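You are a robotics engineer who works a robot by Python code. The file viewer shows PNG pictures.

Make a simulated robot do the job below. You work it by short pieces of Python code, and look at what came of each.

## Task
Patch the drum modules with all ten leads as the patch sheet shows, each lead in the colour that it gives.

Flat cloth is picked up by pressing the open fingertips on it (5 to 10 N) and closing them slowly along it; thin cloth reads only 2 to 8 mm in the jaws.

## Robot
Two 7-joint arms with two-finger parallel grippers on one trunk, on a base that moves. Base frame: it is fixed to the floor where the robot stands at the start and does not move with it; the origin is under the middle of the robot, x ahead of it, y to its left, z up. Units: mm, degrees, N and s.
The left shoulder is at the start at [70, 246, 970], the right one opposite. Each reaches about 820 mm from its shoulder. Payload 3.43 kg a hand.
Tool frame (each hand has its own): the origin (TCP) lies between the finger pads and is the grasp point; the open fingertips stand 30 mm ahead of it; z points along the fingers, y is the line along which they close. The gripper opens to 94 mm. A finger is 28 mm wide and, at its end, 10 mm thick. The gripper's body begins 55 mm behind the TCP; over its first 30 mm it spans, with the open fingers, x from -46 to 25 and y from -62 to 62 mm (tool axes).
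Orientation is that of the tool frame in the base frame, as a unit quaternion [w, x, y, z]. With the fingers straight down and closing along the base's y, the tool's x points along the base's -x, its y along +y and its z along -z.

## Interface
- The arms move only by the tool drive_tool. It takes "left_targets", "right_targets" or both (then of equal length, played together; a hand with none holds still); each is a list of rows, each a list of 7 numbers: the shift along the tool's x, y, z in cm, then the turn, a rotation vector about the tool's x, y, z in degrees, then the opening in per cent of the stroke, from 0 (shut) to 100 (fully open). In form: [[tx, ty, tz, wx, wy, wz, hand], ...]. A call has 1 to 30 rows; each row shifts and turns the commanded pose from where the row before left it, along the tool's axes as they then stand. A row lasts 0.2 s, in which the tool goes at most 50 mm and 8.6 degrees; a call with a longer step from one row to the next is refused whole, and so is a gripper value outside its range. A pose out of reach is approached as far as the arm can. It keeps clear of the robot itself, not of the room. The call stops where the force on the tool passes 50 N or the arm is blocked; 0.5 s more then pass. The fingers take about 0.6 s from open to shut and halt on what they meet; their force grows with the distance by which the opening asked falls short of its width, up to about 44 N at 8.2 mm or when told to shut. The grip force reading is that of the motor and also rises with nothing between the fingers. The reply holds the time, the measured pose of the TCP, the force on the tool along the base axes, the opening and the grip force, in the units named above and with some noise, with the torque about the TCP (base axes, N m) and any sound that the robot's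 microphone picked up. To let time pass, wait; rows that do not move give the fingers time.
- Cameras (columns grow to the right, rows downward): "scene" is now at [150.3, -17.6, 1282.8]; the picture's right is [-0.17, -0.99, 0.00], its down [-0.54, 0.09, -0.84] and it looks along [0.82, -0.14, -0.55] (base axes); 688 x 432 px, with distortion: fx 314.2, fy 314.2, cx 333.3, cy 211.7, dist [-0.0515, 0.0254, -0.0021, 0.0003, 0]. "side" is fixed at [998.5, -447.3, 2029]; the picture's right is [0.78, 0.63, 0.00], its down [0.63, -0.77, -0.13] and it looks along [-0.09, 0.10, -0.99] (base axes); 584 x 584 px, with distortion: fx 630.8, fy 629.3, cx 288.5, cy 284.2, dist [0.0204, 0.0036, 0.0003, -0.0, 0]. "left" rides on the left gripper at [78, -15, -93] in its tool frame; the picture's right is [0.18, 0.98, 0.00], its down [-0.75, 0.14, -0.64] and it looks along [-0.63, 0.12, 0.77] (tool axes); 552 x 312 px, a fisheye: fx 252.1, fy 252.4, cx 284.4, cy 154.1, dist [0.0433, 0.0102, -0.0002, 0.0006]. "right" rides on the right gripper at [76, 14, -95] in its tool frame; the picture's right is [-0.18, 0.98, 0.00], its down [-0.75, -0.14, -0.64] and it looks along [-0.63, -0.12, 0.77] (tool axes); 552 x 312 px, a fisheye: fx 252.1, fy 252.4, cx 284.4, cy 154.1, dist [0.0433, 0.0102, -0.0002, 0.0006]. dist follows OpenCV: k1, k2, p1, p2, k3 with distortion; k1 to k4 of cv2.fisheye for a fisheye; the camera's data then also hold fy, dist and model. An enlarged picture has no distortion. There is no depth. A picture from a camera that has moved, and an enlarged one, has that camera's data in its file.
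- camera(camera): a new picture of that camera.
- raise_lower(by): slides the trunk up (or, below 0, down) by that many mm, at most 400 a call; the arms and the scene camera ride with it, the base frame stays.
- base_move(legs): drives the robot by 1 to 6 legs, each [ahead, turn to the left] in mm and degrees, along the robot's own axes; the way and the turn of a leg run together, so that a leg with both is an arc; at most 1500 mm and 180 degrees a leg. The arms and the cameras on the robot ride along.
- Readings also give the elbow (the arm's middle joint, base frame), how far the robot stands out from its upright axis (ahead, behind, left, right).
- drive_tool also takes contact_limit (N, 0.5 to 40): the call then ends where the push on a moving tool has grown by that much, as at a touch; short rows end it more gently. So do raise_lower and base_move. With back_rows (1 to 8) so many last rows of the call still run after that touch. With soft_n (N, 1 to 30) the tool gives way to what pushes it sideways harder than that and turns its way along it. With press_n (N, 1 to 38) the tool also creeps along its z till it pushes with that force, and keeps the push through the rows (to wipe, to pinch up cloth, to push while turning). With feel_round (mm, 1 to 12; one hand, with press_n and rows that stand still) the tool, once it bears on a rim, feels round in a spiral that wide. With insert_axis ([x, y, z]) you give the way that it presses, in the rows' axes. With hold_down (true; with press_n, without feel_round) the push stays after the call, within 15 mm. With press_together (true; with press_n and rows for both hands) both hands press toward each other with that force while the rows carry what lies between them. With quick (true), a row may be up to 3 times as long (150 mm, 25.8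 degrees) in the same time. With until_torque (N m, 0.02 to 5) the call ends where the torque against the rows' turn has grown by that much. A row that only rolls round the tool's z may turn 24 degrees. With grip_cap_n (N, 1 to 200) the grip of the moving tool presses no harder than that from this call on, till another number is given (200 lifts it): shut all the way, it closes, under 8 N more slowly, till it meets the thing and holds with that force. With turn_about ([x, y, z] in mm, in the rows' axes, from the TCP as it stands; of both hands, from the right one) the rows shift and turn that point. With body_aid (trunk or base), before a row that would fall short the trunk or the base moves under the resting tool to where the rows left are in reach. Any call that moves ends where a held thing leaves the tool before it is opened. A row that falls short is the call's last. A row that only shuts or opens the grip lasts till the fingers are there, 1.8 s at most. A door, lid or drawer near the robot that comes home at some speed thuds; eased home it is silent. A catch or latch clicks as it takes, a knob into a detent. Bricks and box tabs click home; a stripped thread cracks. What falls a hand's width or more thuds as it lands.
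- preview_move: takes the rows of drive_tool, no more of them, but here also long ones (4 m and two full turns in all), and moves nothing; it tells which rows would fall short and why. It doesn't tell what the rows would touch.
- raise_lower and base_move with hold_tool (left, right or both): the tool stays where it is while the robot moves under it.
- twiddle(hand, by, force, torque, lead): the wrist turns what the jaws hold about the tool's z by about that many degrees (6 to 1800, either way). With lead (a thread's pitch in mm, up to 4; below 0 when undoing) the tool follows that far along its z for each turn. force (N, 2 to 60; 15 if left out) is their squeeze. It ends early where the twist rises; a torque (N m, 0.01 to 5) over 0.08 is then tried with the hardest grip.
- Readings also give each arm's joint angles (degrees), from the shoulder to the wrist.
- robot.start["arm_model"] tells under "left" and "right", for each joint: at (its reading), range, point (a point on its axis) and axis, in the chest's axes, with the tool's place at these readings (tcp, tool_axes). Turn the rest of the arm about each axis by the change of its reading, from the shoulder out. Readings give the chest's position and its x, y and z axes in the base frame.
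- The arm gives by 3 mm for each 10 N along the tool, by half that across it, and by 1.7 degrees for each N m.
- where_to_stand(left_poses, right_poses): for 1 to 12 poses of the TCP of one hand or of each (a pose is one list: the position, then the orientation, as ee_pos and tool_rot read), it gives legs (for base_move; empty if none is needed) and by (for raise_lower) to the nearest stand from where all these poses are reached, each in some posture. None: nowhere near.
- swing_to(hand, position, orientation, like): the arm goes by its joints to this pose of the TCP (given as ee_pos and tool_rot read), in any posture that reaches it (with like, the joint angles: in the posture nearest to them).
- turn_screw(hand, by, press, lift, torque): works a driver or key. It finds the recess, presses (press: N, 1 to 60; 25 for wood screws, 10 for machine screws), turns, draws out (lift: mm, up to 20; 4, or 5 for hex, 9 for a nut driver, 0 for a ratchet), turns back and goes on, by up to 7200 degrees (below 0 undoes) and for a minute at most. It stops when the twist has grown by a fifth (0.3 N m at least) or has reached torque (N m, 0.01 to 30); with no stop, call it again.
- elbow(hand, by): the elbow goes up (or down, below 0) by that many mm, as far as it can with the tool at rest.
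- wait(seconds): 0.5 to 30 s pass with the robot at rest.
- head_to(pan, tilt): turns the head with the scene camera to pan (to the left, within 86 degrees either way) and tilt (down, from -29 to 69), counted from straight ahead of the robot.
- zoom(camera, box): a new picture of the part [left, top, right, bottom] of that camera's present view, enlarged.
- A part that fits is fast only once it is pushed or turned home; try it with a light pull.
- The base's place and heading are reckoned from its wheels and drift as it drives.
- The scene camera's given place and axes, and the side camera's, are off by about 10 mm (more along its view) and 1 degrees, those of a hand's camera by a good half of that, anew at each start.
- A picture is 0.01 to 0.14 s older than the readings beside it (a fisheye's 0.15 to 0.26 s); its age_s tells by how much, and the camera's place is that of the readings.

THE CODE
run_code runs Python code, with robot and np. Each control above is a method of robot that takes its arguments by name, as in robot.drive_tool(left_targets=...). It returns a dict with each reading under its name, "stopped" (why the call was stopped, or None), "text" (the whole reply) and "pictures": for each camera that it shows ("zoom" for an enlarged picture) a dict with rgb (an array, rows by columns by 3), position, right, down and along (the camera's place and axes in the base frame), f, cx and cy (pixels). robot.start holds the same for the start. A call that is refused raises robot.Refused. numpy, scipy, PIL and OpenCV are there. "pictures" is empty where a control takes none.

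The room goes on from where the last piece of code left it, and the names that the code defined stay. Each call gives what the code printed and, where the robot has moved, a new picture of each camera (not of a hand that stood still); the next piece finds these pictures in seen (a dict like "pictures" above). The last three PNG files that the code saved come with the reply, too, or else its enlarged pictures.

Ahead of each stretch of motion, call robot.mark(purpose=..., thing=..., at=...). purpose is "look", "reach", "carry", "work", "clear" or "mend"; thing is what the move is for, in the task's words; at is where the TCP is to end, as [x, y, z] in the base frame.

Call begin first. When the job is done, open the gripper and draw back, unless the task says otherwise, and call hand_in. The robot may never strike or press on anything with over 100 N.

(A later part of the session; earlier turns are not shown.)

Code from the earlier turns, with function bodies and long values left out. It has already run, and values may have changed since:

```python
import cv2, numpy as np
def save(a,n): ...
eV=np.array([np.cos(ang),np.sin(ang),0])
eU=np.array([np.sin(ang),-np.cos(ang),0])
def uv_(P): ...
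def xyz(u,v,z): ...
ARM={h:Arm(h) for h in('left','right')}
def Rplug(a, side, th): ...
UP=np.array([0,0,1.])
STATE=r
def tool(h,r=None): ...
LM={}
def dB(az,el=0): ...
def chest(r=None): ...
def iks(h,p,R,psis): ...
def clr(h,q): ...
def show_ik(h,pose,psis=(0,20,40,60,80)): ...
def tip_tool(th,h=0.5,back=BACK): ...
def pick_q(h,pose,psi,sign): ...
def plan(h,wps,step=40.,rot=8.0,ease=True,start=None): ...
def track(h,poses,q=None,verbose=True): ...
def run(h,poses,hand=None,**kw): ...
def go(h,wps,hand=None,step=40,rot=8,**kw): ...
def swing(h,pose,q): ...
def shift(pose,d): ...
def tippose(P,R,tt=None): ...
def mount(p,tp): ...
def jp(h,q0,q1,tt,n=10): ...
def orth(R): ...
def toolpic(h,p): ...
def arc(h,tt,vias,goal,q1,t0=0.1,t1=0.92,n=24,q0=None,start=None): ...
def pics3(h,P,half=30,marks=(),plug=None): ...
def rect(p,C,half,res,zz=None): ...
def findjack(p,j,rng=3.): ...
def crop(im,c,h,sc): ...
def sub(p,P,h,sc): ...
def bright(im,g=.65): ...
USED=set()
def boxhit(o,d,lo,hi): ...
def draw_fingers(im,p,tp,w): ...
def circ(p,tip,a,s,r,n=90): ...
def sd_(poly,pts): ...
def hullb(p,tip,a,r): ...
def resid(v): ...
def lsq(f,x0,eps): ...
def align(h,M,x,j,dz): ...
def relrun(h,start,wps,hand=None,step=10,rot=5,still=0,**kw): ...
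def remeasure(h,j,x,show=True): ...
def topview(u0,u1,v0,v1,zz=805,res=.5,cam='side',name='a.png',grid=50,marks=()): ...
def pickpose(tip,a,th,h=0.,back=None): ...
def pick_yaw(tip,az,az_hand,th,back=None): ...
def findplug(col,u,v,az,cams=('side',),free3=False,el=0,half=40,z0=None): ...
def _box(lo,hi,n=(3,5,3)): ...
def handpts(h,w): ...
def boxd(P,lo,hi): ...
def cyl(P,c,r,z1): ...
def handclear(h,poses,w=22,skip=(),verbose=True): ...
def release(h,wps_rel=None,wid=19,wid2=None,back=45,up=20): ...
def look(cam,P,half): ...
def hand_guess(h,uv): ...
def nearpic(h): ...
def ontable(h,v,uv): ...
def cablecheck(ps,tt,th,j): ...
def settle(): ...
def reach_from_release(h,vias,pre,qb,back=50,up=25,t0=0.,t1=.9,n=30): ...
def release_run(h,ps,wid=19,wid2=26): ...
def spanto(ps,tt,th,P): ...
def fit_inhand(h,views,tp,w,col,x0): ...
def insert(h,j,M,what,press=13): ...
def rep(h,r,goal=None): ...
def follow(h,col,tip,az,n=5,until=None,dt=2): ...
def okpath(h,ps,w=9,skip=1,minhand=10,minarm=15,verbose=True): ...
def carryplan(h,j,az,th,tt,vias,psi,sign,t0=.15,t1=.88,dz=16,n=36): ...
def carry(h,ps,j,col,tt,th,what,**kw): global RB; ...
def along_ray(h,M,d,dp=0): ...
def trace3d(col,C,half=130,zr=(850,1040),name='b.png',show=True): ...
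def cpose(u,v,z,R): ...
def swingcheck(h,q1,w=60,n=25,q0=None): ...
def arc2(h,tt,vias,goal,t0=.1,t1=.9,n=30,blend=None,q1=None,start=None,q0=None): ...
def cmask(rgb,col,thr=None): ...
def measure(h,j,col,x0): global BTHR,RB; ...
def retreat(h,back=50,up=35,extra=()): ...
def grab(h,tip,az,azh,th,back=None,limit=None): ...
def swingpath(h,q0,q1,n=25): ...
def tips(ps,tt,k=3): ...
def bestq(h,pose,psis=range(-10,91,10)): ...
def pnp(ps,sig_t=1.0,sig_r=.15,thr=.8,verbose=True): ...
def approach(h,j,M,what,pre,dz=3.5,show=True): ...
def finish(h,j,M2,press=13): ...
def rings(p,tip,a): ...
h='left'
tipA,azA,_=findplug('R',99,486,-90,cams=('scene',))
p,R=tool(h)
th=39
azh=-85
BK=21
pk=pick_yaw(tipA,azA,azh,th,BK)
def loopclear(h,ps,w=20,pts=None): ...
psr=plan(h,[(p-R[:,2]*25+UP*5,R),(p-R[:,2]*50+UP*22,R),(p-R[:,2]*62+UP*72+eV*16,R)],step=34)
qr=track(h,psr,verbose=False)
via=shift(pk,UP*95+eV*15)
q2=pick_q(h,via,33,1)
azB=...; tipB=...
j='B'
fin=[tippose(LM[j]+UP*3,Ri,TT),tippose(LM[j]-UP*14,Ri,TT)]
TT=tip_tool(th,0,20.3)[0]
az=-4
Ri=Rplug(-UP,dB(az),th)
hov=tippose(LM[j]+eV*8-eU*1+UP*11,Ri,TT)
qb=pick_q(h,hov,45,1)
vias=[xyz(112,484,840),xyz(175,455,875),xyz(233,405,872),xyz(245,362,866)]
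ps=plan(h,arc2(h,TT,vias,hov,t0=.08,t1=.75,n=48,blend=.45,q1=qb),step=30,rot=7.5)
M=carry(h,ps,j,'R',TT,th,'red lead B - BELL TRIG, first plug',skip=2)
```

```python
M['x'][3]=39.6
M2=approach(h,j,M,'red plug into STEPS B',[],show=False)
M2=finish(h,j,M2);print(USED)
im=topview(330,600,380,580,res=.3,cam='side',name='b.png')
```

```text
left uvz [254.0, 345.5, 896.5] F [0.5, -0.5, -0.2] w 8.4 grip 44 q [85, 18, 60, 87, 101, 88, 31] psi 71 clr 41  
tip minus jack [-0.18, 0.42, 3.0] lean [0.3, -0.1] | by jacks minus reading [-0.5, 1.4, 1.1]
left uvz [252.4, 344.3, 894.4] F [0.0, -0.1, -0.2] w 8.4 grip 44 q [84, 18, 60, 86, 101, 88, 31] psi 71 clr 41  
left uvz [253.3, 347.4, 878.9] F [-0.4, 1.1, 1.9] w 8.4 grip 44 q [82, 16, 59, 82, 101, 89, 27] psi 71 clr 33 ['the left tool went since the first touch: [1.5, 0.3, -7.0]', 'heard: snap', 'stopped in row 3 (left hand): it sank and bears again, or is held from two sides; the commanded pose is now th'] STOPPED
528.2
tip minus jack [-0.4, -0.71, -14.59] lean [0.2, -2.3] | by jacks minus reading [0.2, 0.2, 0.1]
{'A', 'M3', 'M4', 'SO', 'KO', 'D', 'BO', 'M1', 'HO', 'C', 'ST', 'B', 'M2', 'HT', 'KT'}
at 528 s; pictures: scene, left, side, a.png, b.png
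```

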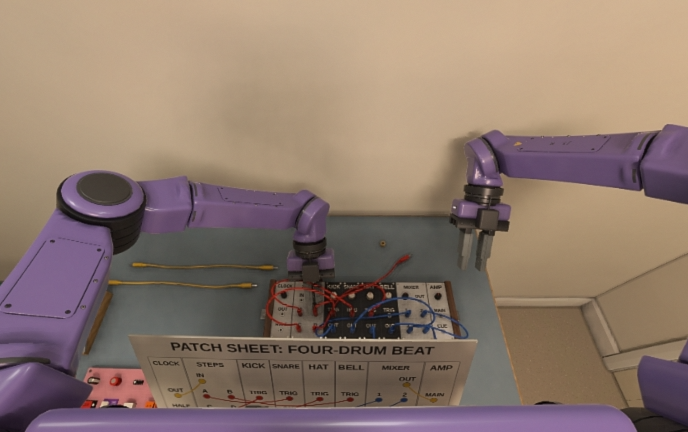

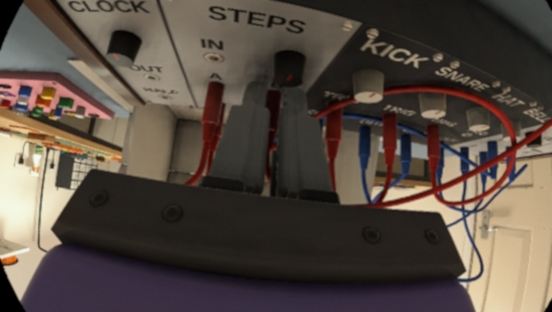

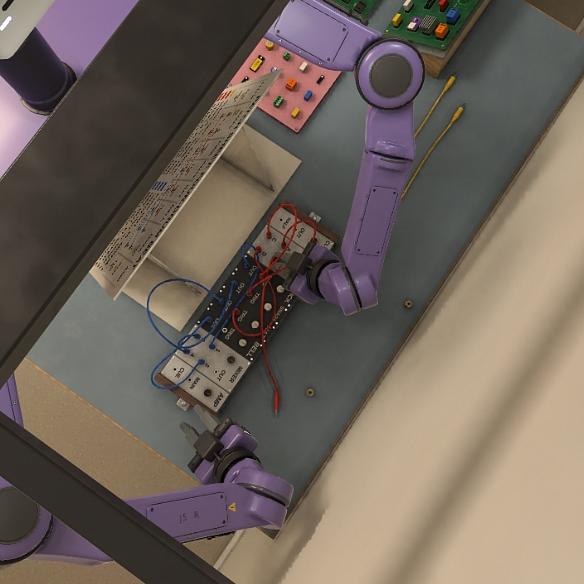

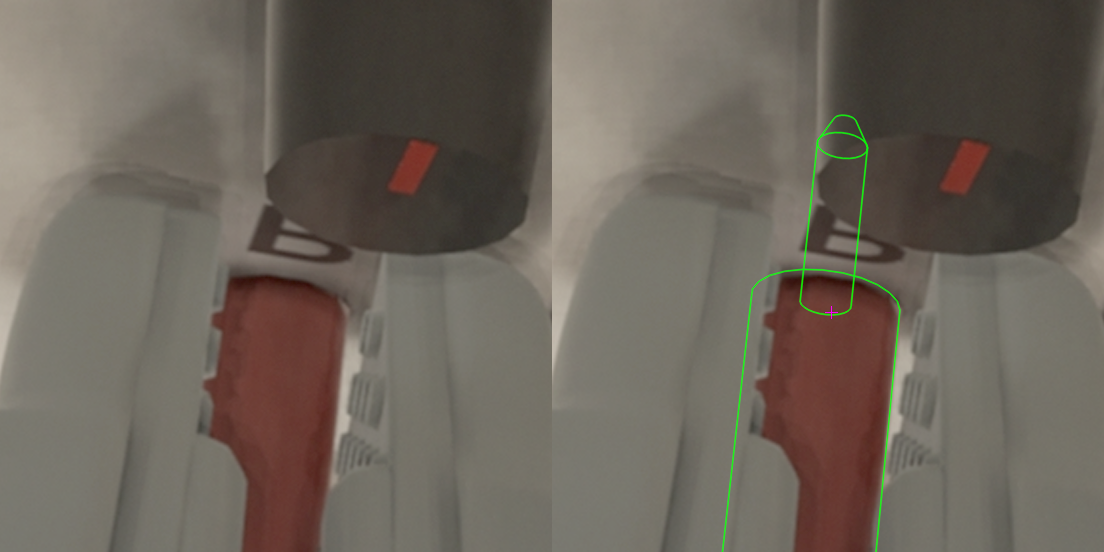

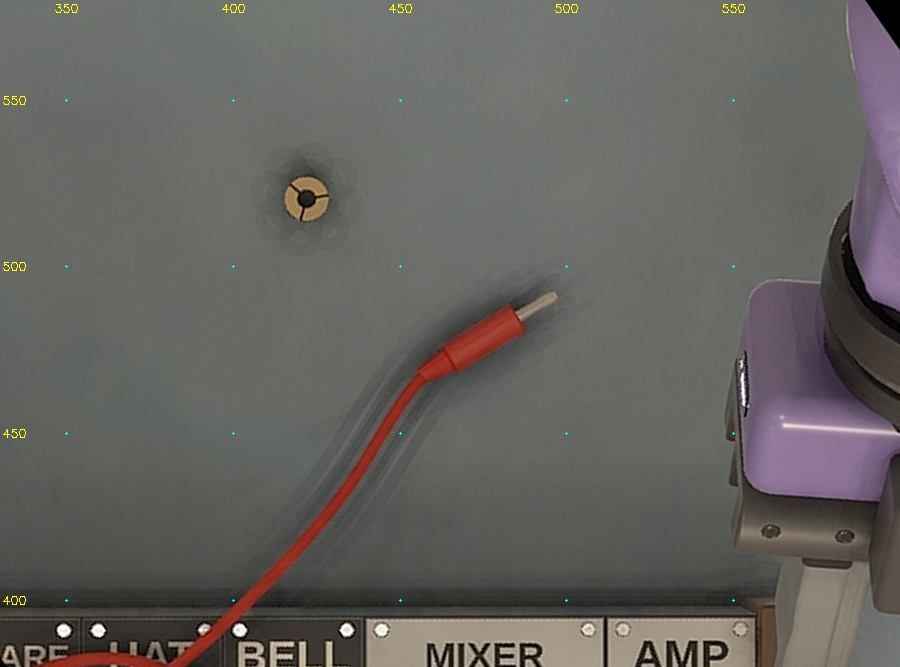

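```python
tipY,azY,_=findplug('Y',104,402,90,cams=('scene',))
thY=34;pkY=pick_yaw(tipY,azY,azY,thY,20);handclear(h,[pkY],24);show_ik(h,pkY,(60,70,80))
p,R=tool(h)
psr=plan(h,[(p-R[:,2]*25+eV*3,R),(p-R[:,2]*50+eV*22,R),(p-R[:,2]*60+eV*36+UP*5,R)],step=32);qr=track(h,psr,verbose=False);handclear(h,psr,18,skip=('B',));print(qr.round())
for d,psi in((UP*70,70),(UP*90+eV*25,70),(UP*60+eV*40,72)):
    via=shift(pkY,d);q2=pick_q(h,via,psi,1);print(q2.round());swingcheck(h,q2,24,q0=qr);loopclear(h,swingpath(h,qr,q2));track(h,plan(h,[shift(pkY,UP*22),pkY],start=via),q=q2,verbose=False)
```

```text
plug Y tip [104.5, 401.1, 803.8] az 87.8 el 0.0 misfit 0.040
hand clearance (mm, part, thing, row): [(21, 'body', 'table', 0)]
  psi 60 [68, 63, 61, 88, -1, -50, 66] clear 48
  psi 60 [68, 63, 61, 88, 152, 50, -140] clear 48
  psi 70 [51, 66, 83, 88, -14, -53, 76] clear 48
  psi 70 [51, 66, 83, 88, 138, 53, -132] clear 48
  psi 80 [34, 65, 105, 88, -25, -58, 84] clear 48
  psi 80 [34, 65, 105, 88, 124, 58, -126] clear 48
rows 4 worst clearance 34 max joint step 6
hand clearance (mm, part, thing, row): [(3, 'fing', 'knob', 0), (10, 'fing', 'A', 0), (10, 'fing', 'case', 0), (16, 'wrist', 'wall', 3), (17, 'fing', 'KT', 0)]
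[ 87.  10.  59.  67. 103. 104.  13.]
[  68.   74.   72.  100.  137.   53. -125.]
swing: arm clr 34 hand [(6, 'fing', 'case', 15), (16, 'wrist', 'wall', 0), (21, 'fing', 'knob', 10)] tcp [[249, 423, 929], [221, 418, 912], [194, 413, 901], [164, 409, 895], [132, 406, 893], [95, 404, 894], [53, 399, 899]]
loop gaps [44, 24, 21, 30, 60, 69, 85, 65, 175, 160, 211, 140]
rows 3 worst clearance 48 max joint step 6
[  76.   71.   67.   98.  138.   55. -123.]
swing: arm clr 34 hand [(15, 'wrist', 'wall', 1), (24, 'fing', 'case', 12), (28, 'cam', 'wall', 6)] tcp [[249, 423, 929], [219, 425, 918], [189, 425, 911], [159, 425, 908], [127, 425, 908], [92, 426, 912], [53, 424, 919]]
loop gaps [50, 28, 23, 30, 60, 70, 93, 66, 175, 160, 211, 140]
rows 4 worst clearance 48 max joint step 6
[  65.   67.   77.   90.  136.   57. -125.]
swing: arm clr 34 hand [(15, 'fing', 'case', 11), (15, 'wrist', 'wall', 1), (29, 'cam', 'wall', 7)] tcp [[249, 423, 929], [229, 423, 914], [206, 424, 903], [178, 427, 895], [144, 432, 891], [102, 437, 888], [53, 439, 889]]
loop gaps [56, 32, 23, 30, 60, 70, 100, 65, 175, 160, 211, 140]
rows 4 worst clearance 48 max joint step 4
at 528 s; pictures: a.png
```

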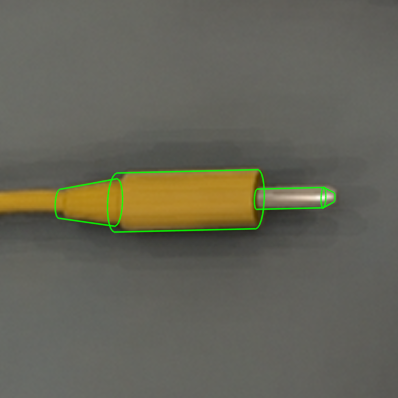

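```python
via=shift(pkY,UP*90+eV*25);q2=pick_q(h,via,66,1);swingcheck(h,q2,24,q0=qr)
robot.mark(purpose='clear',thing='red plug in STEPS B',at=psr[-1][0].round().tolist())
r=release_run(h,psr,wid=18,wid2=26)
if not r['stopped']:
    robot.mark(purpose='reach',thing='yellow lead CLOCK OUT - STEPS IN, first plug',at=pkY[0].round().tolist())
    r=swing(h,via,q2)
h='right'
tipA,azA,_=findplug('R',497,491,59,cams=('side','scene'))
for azh,th_ in((80,40),(86,40),(90,40),(86,42)):
    pk=pick_yaw(tipA,azA,azh,th_,19);print(azh,th_,handclear(h,[pk],24,verbose=False))
    for ps_,q in iks(h,*pk,[30,40,50]):
        if q[0]>0 and q[5]>0: print('      ',ps_,q.round().astype(int).tolist(),round(clr(h,q)))
```

```text
swing: arm clr 33 hand [(14, 'wrist', 'wall', 2), (24, 'cam', 'wall', 6), (29, 'fing', 'case', 12)] tcp [[249, 423, 929], [214, 428, 919], [181, 429, 913], [149, 429, 911], [118, 428, 911], [87, 427, 914], [53, 424, 919]]
left uvz [248.9, 422.1, 931.0] F [-0.4, -0.4, -0.1] w 24.5 grip 0 q [87, 11, 60, 68, 103, 104, 14] psi 66 clr 36 err [-0.6, -1.2, 2.5] 0.2deg  
left uvz [55.4, 424.1, 923.7] F [0.4, -0.3, -0.2] w 24.5 grip 0 q [84, 70, 58, 99, 142, 54, -125] psi 67 clr 109 err [1.9, -0.1, 4.8] 0.1deg  
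plug R tip [497.1, 492.5, 803.8] az 58.4 el 0.0 misfit 0.026
80 40 [(1, 'body', 'case', 0), (24, 'fing', 'collet', 0)]
       30 [90, -13, 24, 73, 71, 90, 137] 52
       40 [87, -7, 31, 73, 60, 98, 134] 51
       50 [84, -2, 39, 73, 48, 105, 130] 49
86 40 [(8, 'body', 'case', 0), (23, 'fing', 'collet', 0)]
       30 [89, -13, 24, 68, 75, 93, 135] 49
       40 [86, -7, 32, 68, 63, 100, 133] 47
       50 [82, -3, 39, 68, 51, 107, 130] 46
90 40 [(13, 'body', 'case', 0), (22, 'fing', 'collet', 0)]
       30 [88, -13, 24, 65, 77, 95, 134] 46
       40 [85, -8, 32, 65, 65, 101, 132] 45
       50 [82, -3, 40, 65, 53, 108, 129] 44
86 42 [(8, 'body', 'case', 0), (24, 'fing', 'collet', 0)]
       30 [90, -12, 25, 70, 76, 90, 137] 53
       40 [87, -6, 32, 70, 64, 97, 135] 51
       50 [83, -1, 40, 70, 53, 105, 131] 50
at 534 s; pictures: scene, left, side, a.png
```

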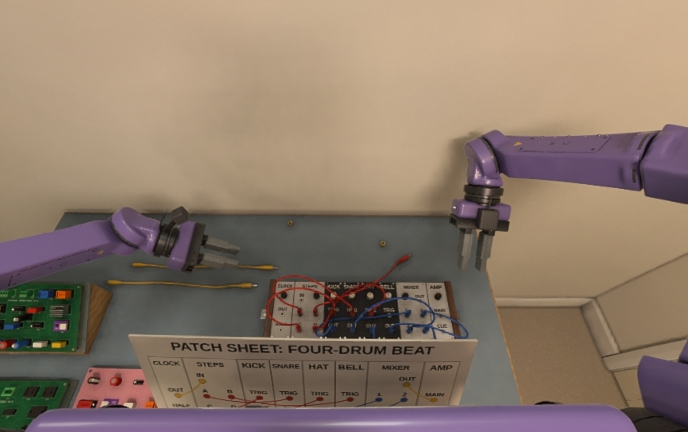

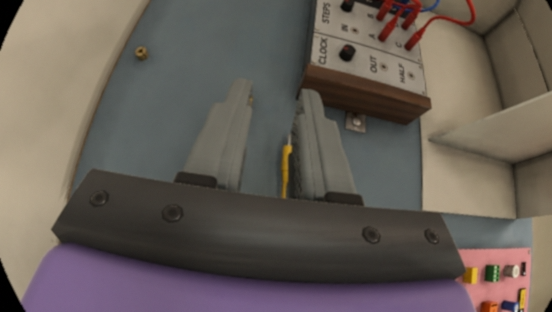

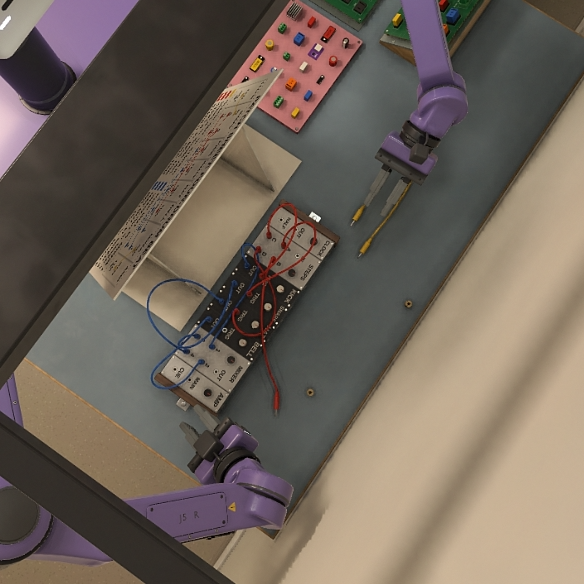

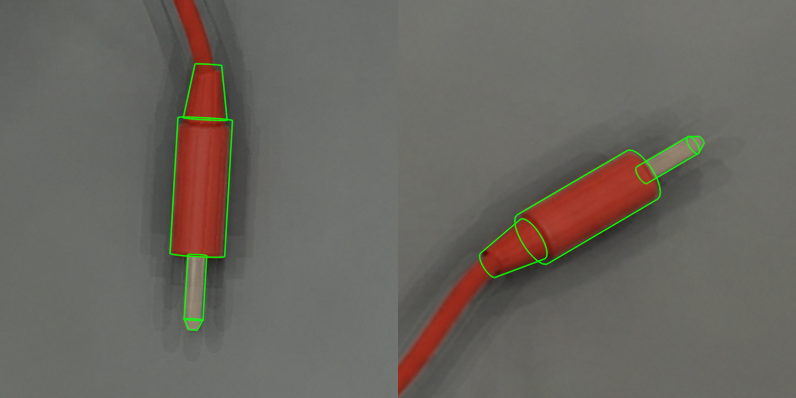

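```python
th=38;azh=90;BK=18.5
pk=pick_yaw(tipA,azA,azh,th,BK);handclear(h,[pk],25)
via=shift(pk,UP*70+eV*10);q2=pick_q(h,via,38,1);print(q2.round());swingcheck(h,q2,24);sp=swingpath(h,np.array(STATE[h+'_joint angles']),q2);loopclear(h,sp)
res=handclear(h,sp,24,verbose=False)
if (not res or res[0][0]>12) and min(clr(h,np.array(STATE[h+'_joint angles'])*(1-t)+q2*t) for t in np.linspace(0,1,15))>20:
    robot.mark(purpose='reach',thing='red lead B - BELL TRIG, second plug',at=pk[0].round().tolist())
    r=swing(h,via,q2)
    r=go(h,[shift(pk,UP*18)],hand=27,step=32);settle()
    tipB,azB,_=findplug('R',*uv_(tipA)[:2],azA,cams=(h,))
```

```text
hand clearance (mm, part, thing, row): [(13, 'body', 'case', 0), (21, 'fing', 'collet', 0), (27, 'body', 'table', 0)]
[ 96.  -6.  34.  73.  66. 107. 129.]
swing: arm clr 43 hand [(25, 'wrist', 'wall', 7)] tcp [[568, 398, 989], [566, 411, 969], [559, 426, 951], [545, 443, 936], [524, 459, 922], [494, 474, 910], [454, 485, 900]]
loop gaps [139, 112, 96, 96, 105, 126, 172, 117, 103, 109, 94, 79]
right uvz [454.2, 483.1, 904.8] F [0.5, 0.5, -0.2] w 24.7 grip 0 q [96, -5, 35, 75, 65, 108, 129] psi 39 clr 73 err [-0.3, -1.8, 4.8] 0.3deg  
right uvz [454.8, 475.7, 846.6] F [-0.1, 0.0, 0.0] w 24.7 grip 0 q [88, -7, 33, 68, 63, 106, 131] psi 40 clr 45 err [0.3, 0.7, -1.4] 0.3deg  
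plug R tip [499.2, 492.7, 803.8] az 58.6 el 0.0 misfit 0.080
at 539 s; pictures: scene, right, side, a.png
```

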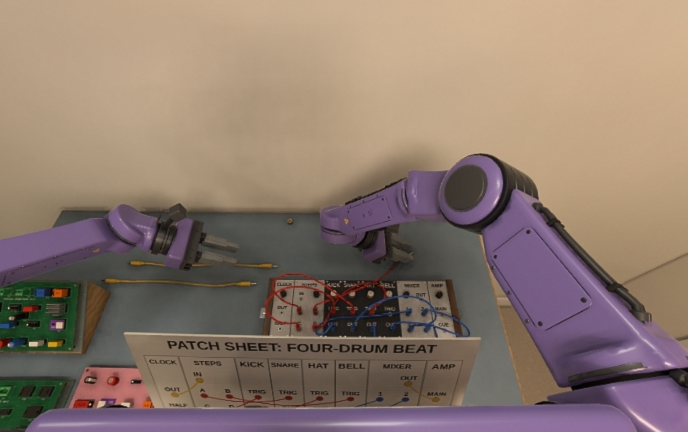

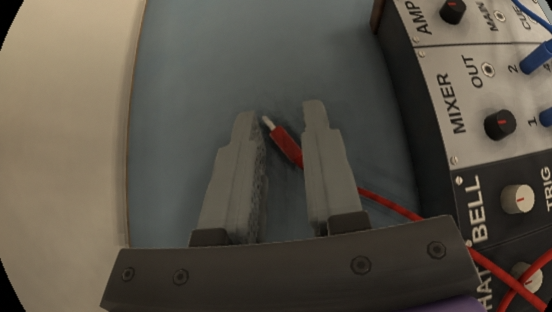

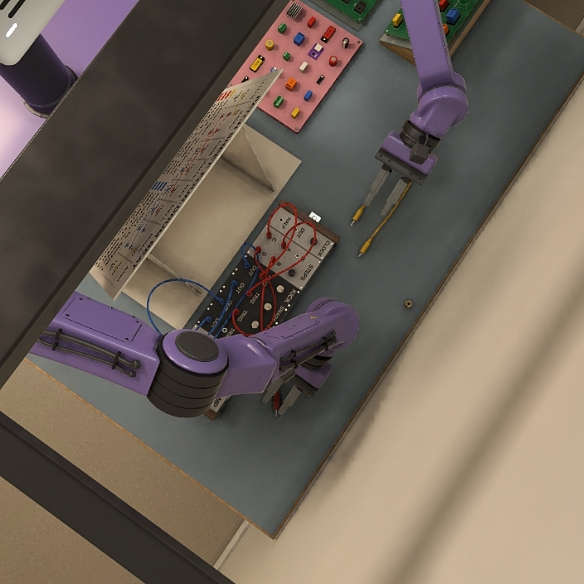

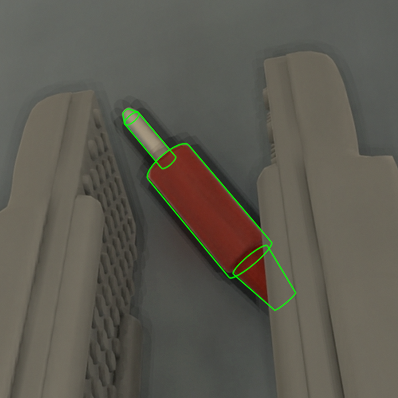

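```python
print(STATE['chest position'],STATE['trunk travel left (down, up)'],uv_(tool('left')[0]).round(1),clr('left',np.array(STATE['left_joint angles'])))
TT=grab(h,tipB,azB,azh,th,back=BK,limit=6);print(TT)
print(STATE['chest position'],STATE['trunk travel left (down, up)'])
sv=look('scene',xyz(400,330,880),120);save(bright(cv2.resize(sv['rgb'],None,fx=1.3,fy=1.3,interpolation=cv2.INTER_CUBIC)),'b.png')
```

```text
[524.5, -374.4, 1253.1] [-836.0, 4.0] [ 55.  424.2 923.4] 105.10039359162963
hand clearance (mm, part, thing, row): [(13, 'body', 'case', 0), (21, 'fing', 'collet', 0), (27, 'body', 'table', 0)]
right uvz [456.1, 474.7, 830.8] F [0.6, 0.3, -0.3] w 24.7 grip 0 q [85, -7, 33, 66, 63, 105, 131] psi 41 clr 39  
right uvz [455.7, 474.9, 829.7] F [0.5, -1.4, 3.8] w 8.3 grip 44 q [85, -7, 33, 65, 62, 105, 131] psi 41 clr 38  
corner [472.5 476.5 800.1] grip 43.6
[ 9.94905172  0.         52.53204212]
[524.1, -374.4, 1253.1] [-836.0, 4.0]
at 543 s; pictures: scene, right, side, a.png, b.png
```

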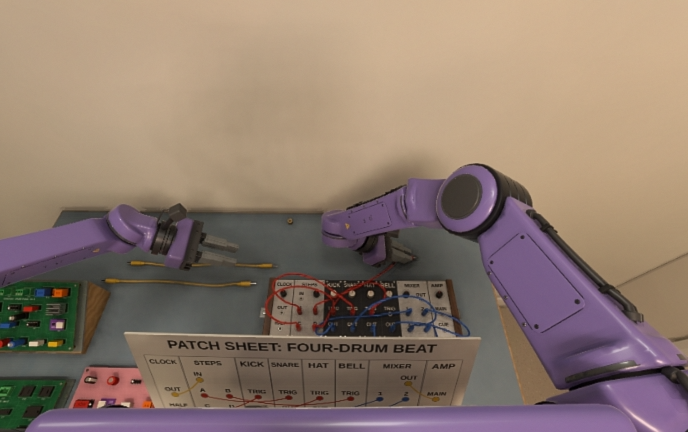

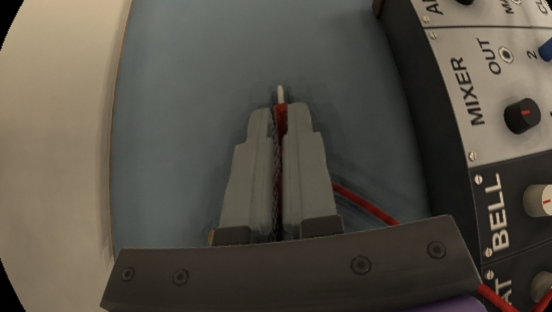

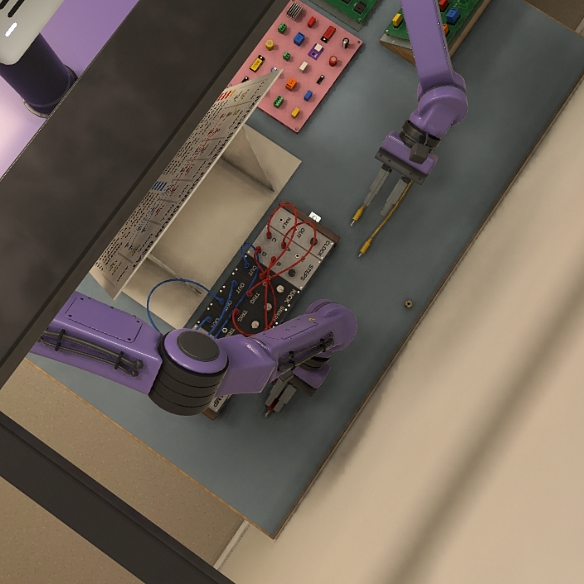

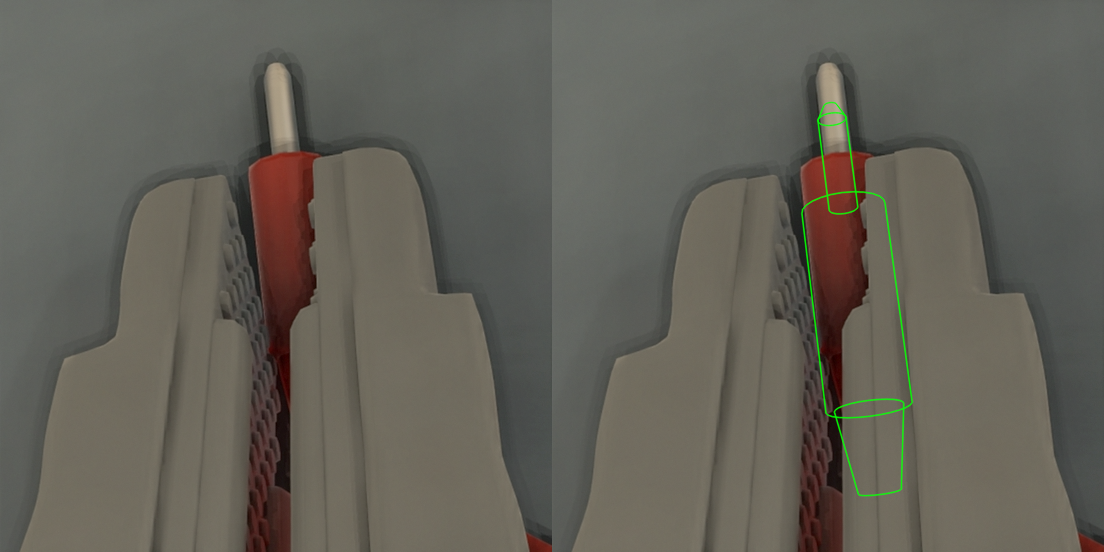

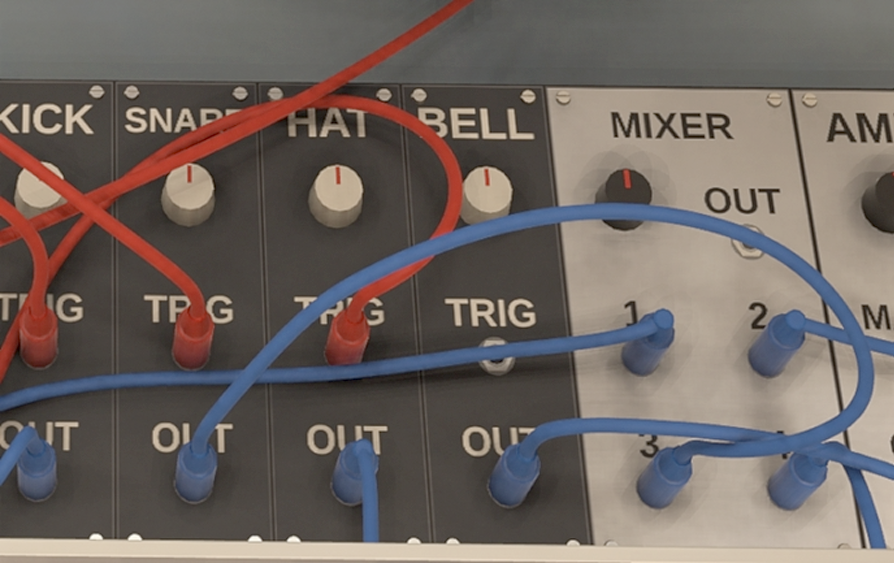

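```python
TT=tip_tool(th,0,23.3)[0]
j='BT';az=15
Ri=Rplug(-UP,dB(az),th);hov=tippose(LM[j]+eV*9+eU*2+UP*12,Ri,TT);qb=pick_q(h,hov,50,1)
vias=[xyz(500,472,845),xyz(475,425,895),xyz(440,372,890)]
fin=[tippose(LM[j]+UP*3,Ri,TT),tippose(LM[j]-UP*14,Ri,TT)]
ps=plan(h,arc2(h,TT,vias,hov,t0=.08,t1=.8,n=40,blend=.3,q1=qb),step=30,rot=7.5);spanto(ps,TT,th,LM['B']+UP*35);track(h,ps+fin);handclear(h,fin,9)
M=carry(h,ps,j,'R',TT,th,'red lead B - BELL TRIG, second plug',skip=2)
```

```text
cable span [261, 252, 246, 240, 234, 229, 225, 222, 220, 218, 216, 214, 211, 207, 203, 198, 189, 172, 166, 166]
   ([454, 475, 844], 41, [87, -7, 34, 67, 63, 106, 131], 2, 44)
   ([451, 468, 892], 46, [98, 4, 40, 83, 69, 99, 118], 5, 78)
   ([452, 451, 928], 50, [105, 15, 44, 93, 77, 92, 102], 6, 98)
   ([453, 434, 947], 55, [108, 24, 47, 98, 87, 88, 82], 7, 98)
   ([452, 419, 949], 59, [105, 31, 50, 98, 95, 87, 59], 8, 86)
   ([445, 397, 944], 64, [99, 36, 53, 96, 102, 89, 36], 7, 82)
   ([426, 353, 910], 67, [93, 37, 54, 100, 103, 82, 37], 2, 107)
   ([424, 344, 884], 67, [89, 36, 54, 99, 102, 79, 38], 2, 103)
rows 21 worst clearance 44 max joint step 8
hand clearance (mm, part, thing, row): [(4, 'fing', 'case', 1), (6, 'fing', 'knob', 1), (14, 'fing', 'M1', 1), (21, 'fing', 'HT', 1), (23, 'fing', 'BO', 1)]
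OK rows 19 arm clr 44 limit margin 16 (joint,row) (2, 0) step 8 end q [93, 37, 54, 100, 103, 82, 37] psi 67 hand [(16, 'fing', 'knob', 16), (19, 'fing', 'M1', 16), (27, 'fing', 'HT', 16), (30, 'fing', 'case', 16)]
right uvz [427.5, 353.5, 908.3] F [-0.1, 0.8, 0.9] w 8.3 grip 44 q [90, 38, 57, 101, 99, 84, 38] psi 70 clr 107 err [1.3, 0.1, -1.8] 0.4deg  
pnp ['BT', 'MOUT', 'BT'] [0.12, 0.09, -0.43, -0.02, 0.03, -0.04] rms 0.31
pnp ['BT'] [0.34, -0.17, -0.0, -0.0, -0.0, 0.0] rms 0.06
in hand: tip [12.9, 0.2, 57.8] pitch 38.2 yaw 0.4 score 42.5 free 7.1
tip minus jack (u,v,z) [4.38, 8.55, 10.11] lean u,v deg [0.5, 0.3] | tool by jacks minus reading [1.0, 0.7, 0.9]
at 548 s; pictures: scene, right, side, a.png
```

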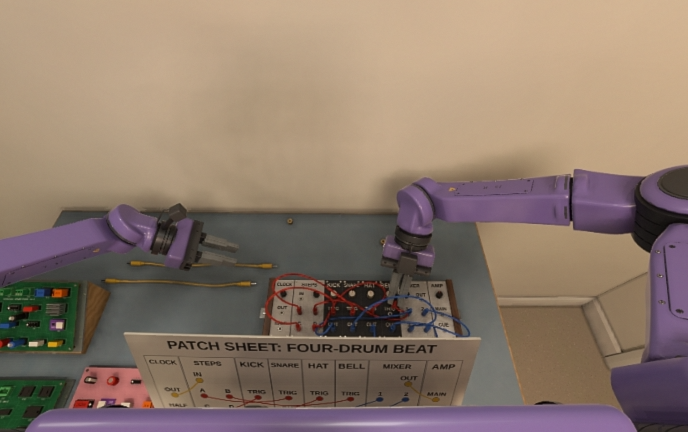

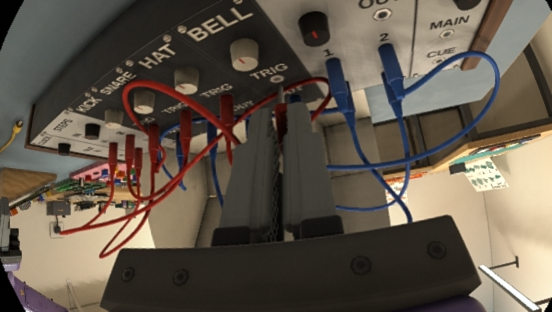

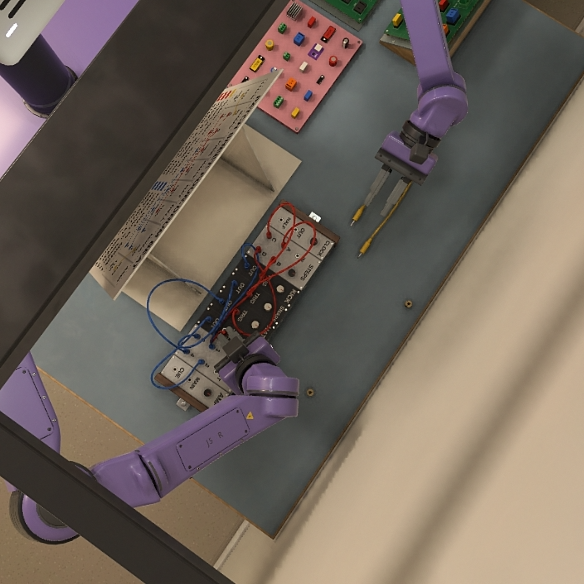

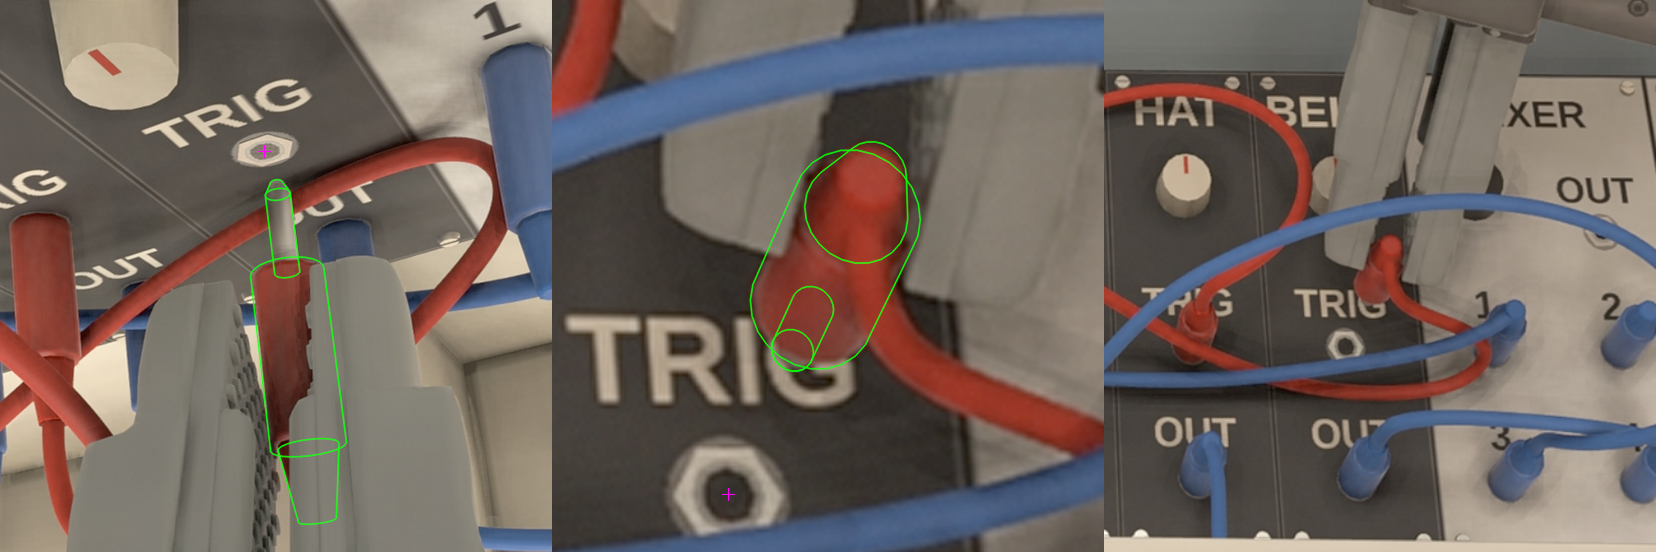

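```python
M2=approach(h,j,M,'red plug into BELL TRIG',[(1.5,5,5)])
sv=look('scene',LM[j]+UP*20,40);save(bright(sv['rgb']),'b.png')
```

```text
right uvz [423.2, 344.3, 903.0] F [-0.2, 0.8, -0.1] w 8.3 grip 44 q [89, 38, 57, 101, 99, 83, 39] psi 70 clr 106  
tip minus jack [-0.36, 0.33, 3.73] lean [0.0, -0.2] | by jacks minus reading [0.9, 1.6, -0.2]
at 550 s; pictures: scene, right, side, a.png, b.png
```

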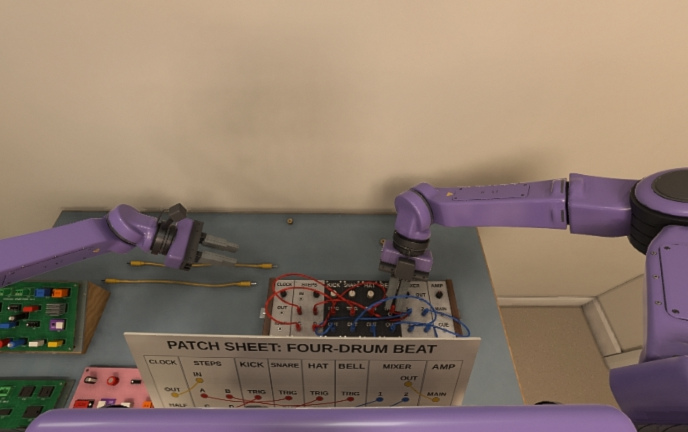

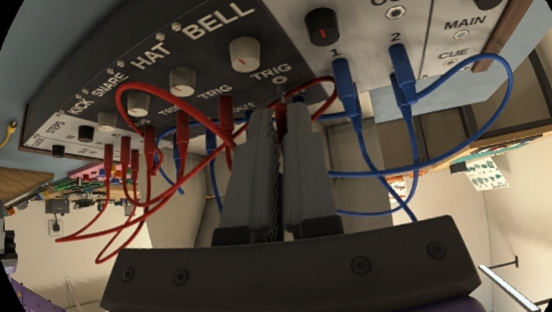

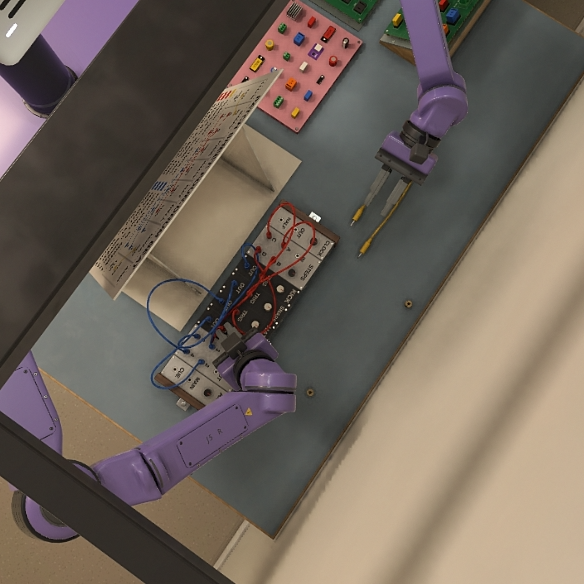

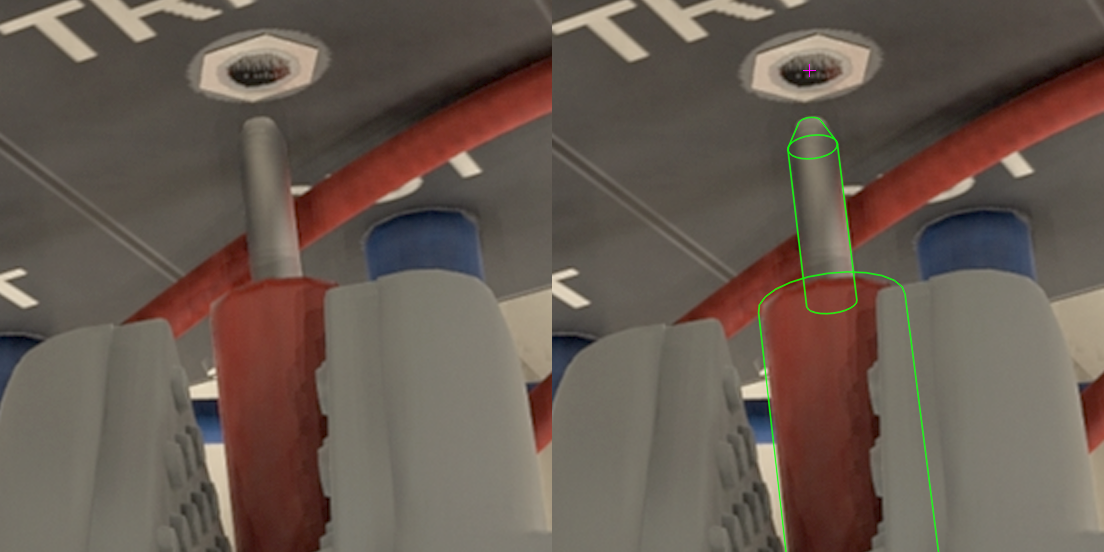

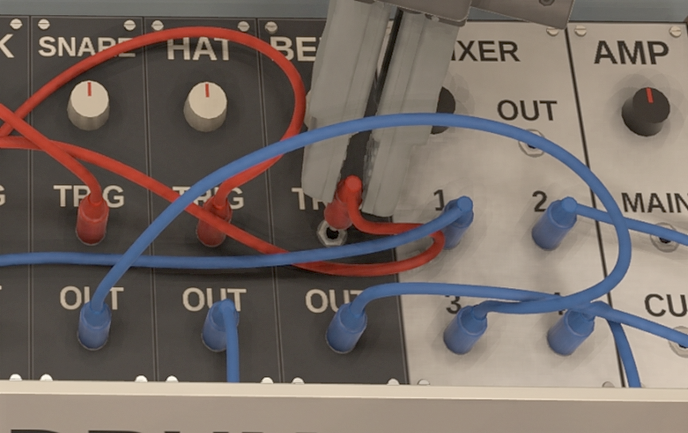

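```python
M2=finish(h,j,M2);print(USED)
```

```text
right uvz [422.9, 345.0, 899.4] F [-0.3, -0.3, 1.2] w 8.3 grip 44 q [89, 38, 57, 101, 99, 83, 39] psi 70 clr 105  
right uvz [423.9, 344.5, 883.9] F [0.7, 0.4, -0.2] w 8.3 grip 44 q [86, 36, 57, 97, 100, 84, 35] psi 69 clr 102 ['the right tool went since the first touch: [1.0, 0.0, -7.1]', 'heard: snap', 'stopped in row 3 (right hand): it sank and bears again, or is held from two sides; the commanded pose is now t'] STOPPED
555.4
tip minus jack [-0.34, -0.59, -14.33] lean [-0.4, -2.3] | by jacks minus reading [0.4, 2.5, -0.2]
{'A', 'M3', 'M4', 'SO', 'KO', 'D', 'BO', 'M1', 'HO', 'BT', 'C', 'ST', 'B', 'M2', 'HT', 'KT'}
at 555 s; pictures: scene, right, side, a.png
```

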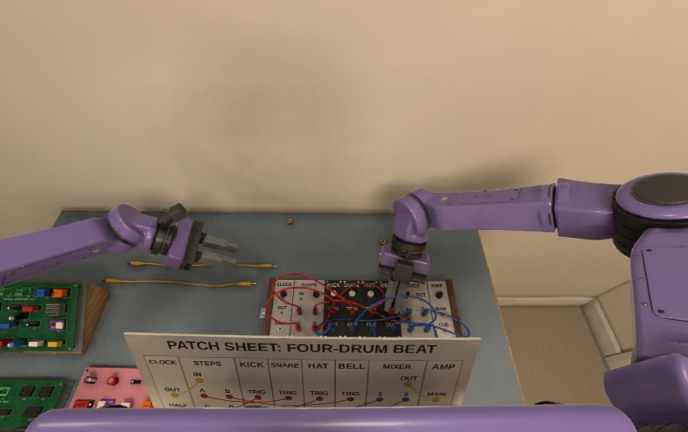

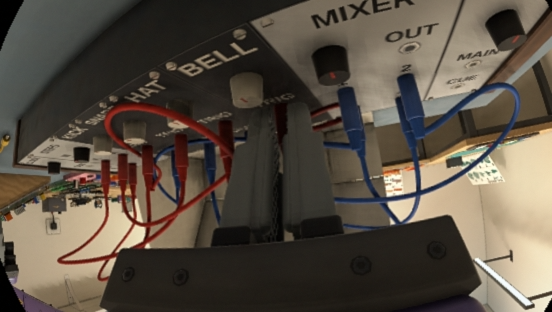

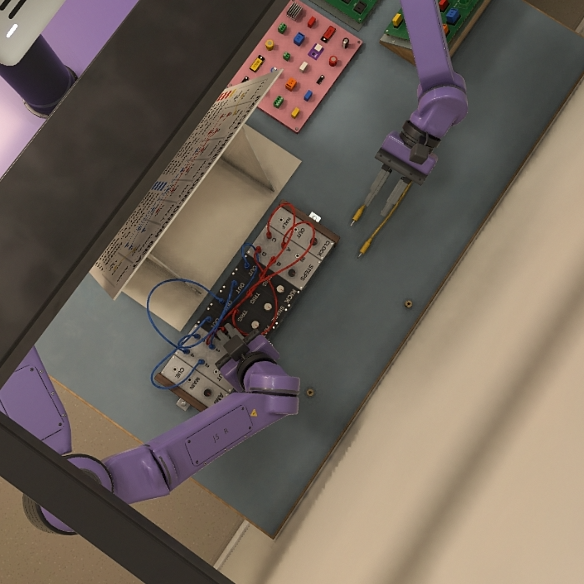

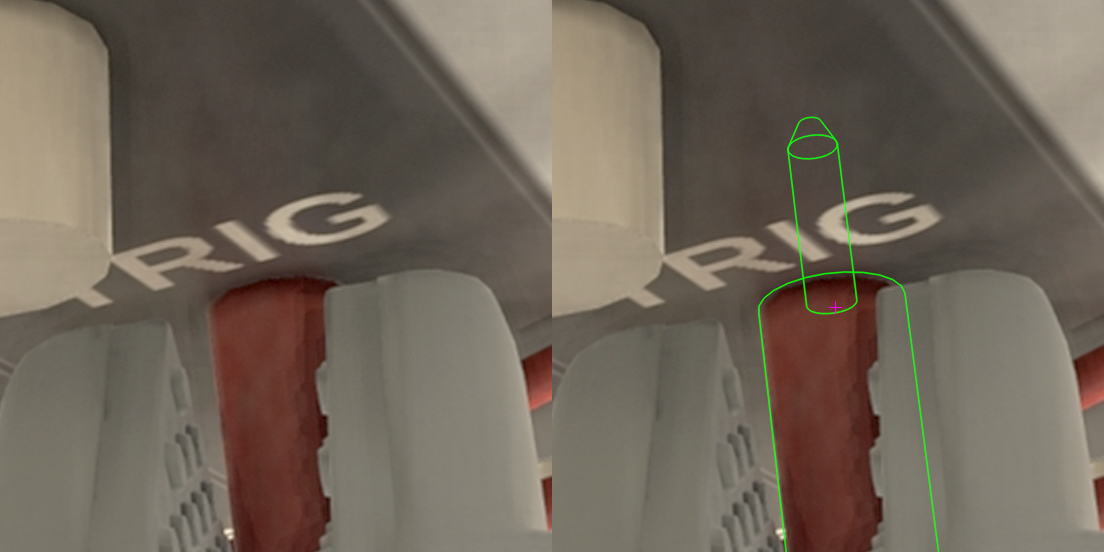

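```python
p,R=tool(h)
psr=plan(h,[(p-R[:,2]*25+UP*4,R),(p-R[:,2]*52+UP*15+eU*5,R),(p-R[:,2]*68+UP*50+eU*80,R),(p-R[:,2]*68+UP*65+eU*205,R)],step=38)
if okpath(h,psr,20,skip=1,minhand=10):
    robot.mark(purpose='clear',thing='red plug in BELL TRIG',at=psr[-1][0].round().tolist())
    r=release_run(h,psr,wid=18,wid2=26)
h='left';th=thY;BK=20
tipA,azA,_=findplug('Y',104.5,401,88,cams=(h,));pk=pick_yaw(tipA,azA,azA,th,BK)
ps=plan(h,[shift(pk,UP*22)],step=32)
if okpath(h,ps,24,skip=0):
    robot.mark(purpose='reach',thing='yellow lead CLOCK OUT - STEPS IN, first plug',at=pk[0].round().tolist())
    r=run(h,ps,hand=26);settle()
    tipB,azB,_=findplug('Y',*uv_(tipA)[:2],azA,cams=(h,))
```

```text
OK rows 9 arm clr 75 limit margin 45 (joint,row) (4, 4) step 6 end q [109, 64, 48, 96, 83, 118, -2] psi 68 hand []
right uvz [640.4, 387.7, 999.9] F [-0.1, 0.1, 1.2] w 24.3 grip 0 q [114, 62, 42, 96, 88, 115, -1] psi 64 clr 77 err [0.4, 0.3, -0.6] 0.3deg  
plug Y tip [106.7, 398.9, 803.8] az 87.2 el 0.0 misfit 0.186
OK rows 4 arm clr 70 limit margin 13 (joint,row) (5, 3) step 5 end q [75, 67, 57, 95, 151, 49, -136] psi 61 hand []
left uvz [56.5, 396.1, 850.0] F [0.6, 0.6, -1.2] w 24.5 grip 0 q [72, 68, 60, 95, 149, 49, -134] psi 62 clr 69 err [0.7, -0.3, -0.9] 0.3deg  
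plug Y tip [107.5, 399.2, 803.8] az 88.1 el 0.0 misfit 0.033
at 560 s; pictures: scene, right, left, side, a.png
```

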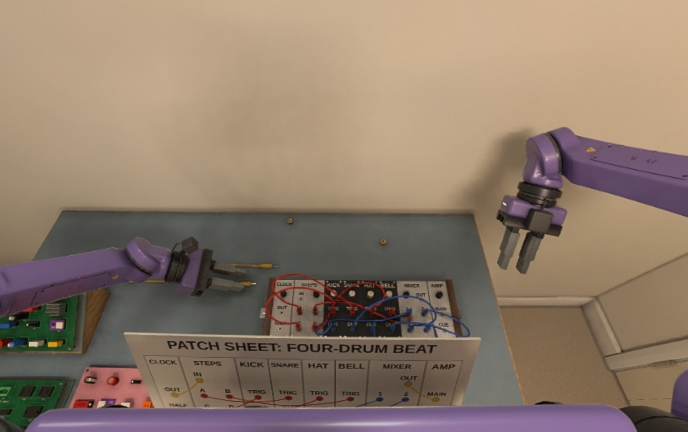

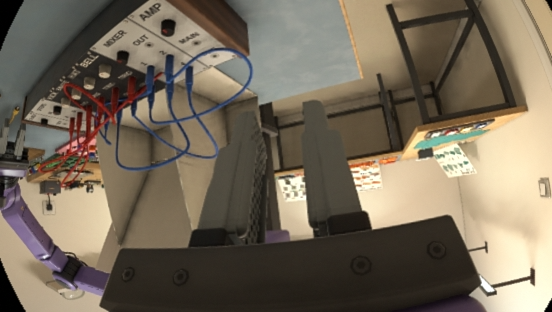

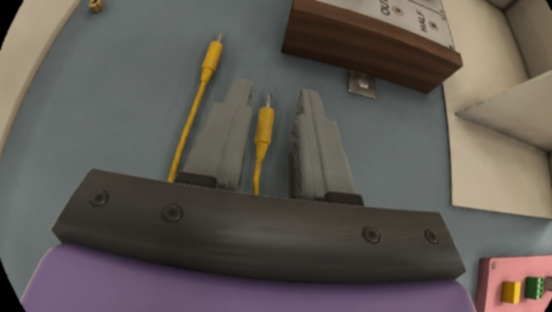

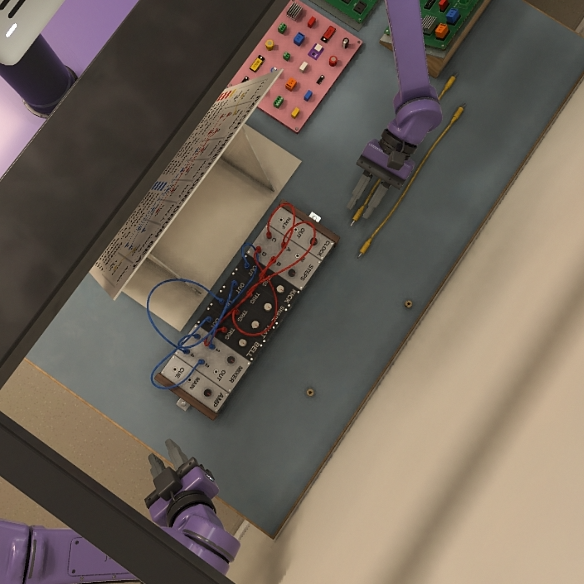

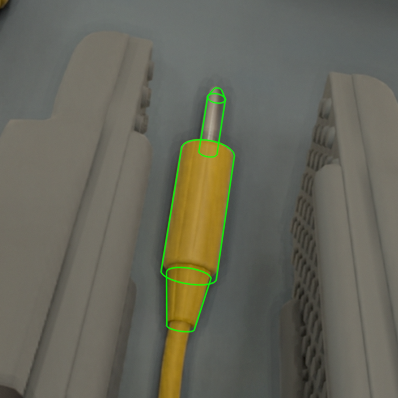

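```python
def armpts(h,q):
    f=ARM[h].fk(q);Rb,pb=chest();g=lambda k:uv_(Rb@f[k]+pb);t=np.linspace(0,1,12)[:,None];return np.r_[g('S')+(g('Eu')-g('S'))*t,g('Ef')+(g('W')-g('Ef'))*t]
def boardclear(h,q): return (boxd(armpts(h,q),[-480,190,700],[-255,365,930])-60).min()
pk=pick_yaw(tipB,azB,azB,th,BK);qq=track(h,plan(h,[pk],step=10),verbose=False);print(armpts(h,qq)[[11,17,23]].round(),boardclear(h,qq))
if boardclear(h,qq)>15:
    TT=grab(h,tipB,azB,azB,th,back=BK);print(TT)
    Qr=trace3d('R',xyz(215,340,930),half=90,zr=(850,1000),name='b.png')
```

```text
rows 4 worst clearance 48 max joint step 2
[[-210.  170. 1204.]
 [-169.  287. 1067.]
 [-101.  392.  935.]] 79.51236509649644
hand clearance (mm, part, thing, row): [(21, 'body', 'table', 0)]
left uvz [55.3, 400.7, 829.4] F [0.5, -0.5, 0.1] w 24.5 grip 0 q [66, 65, 65, 90, 149, 50, -138] psi 63 clr 48  
left uvz [55.0, 401.1, 828.9] F [-0.5, 1.1, 2.8] w 8.5 grip 44 q [66, 64, 65, 90, 148, 50, -137] psi 63 clr 49  
corner [ 72.2 398.9 800.4] grip 43.8
[ 9.15774658  0.         55.39131295]
at 564 s; pictures: scene, left, side, b.png, a.png
```

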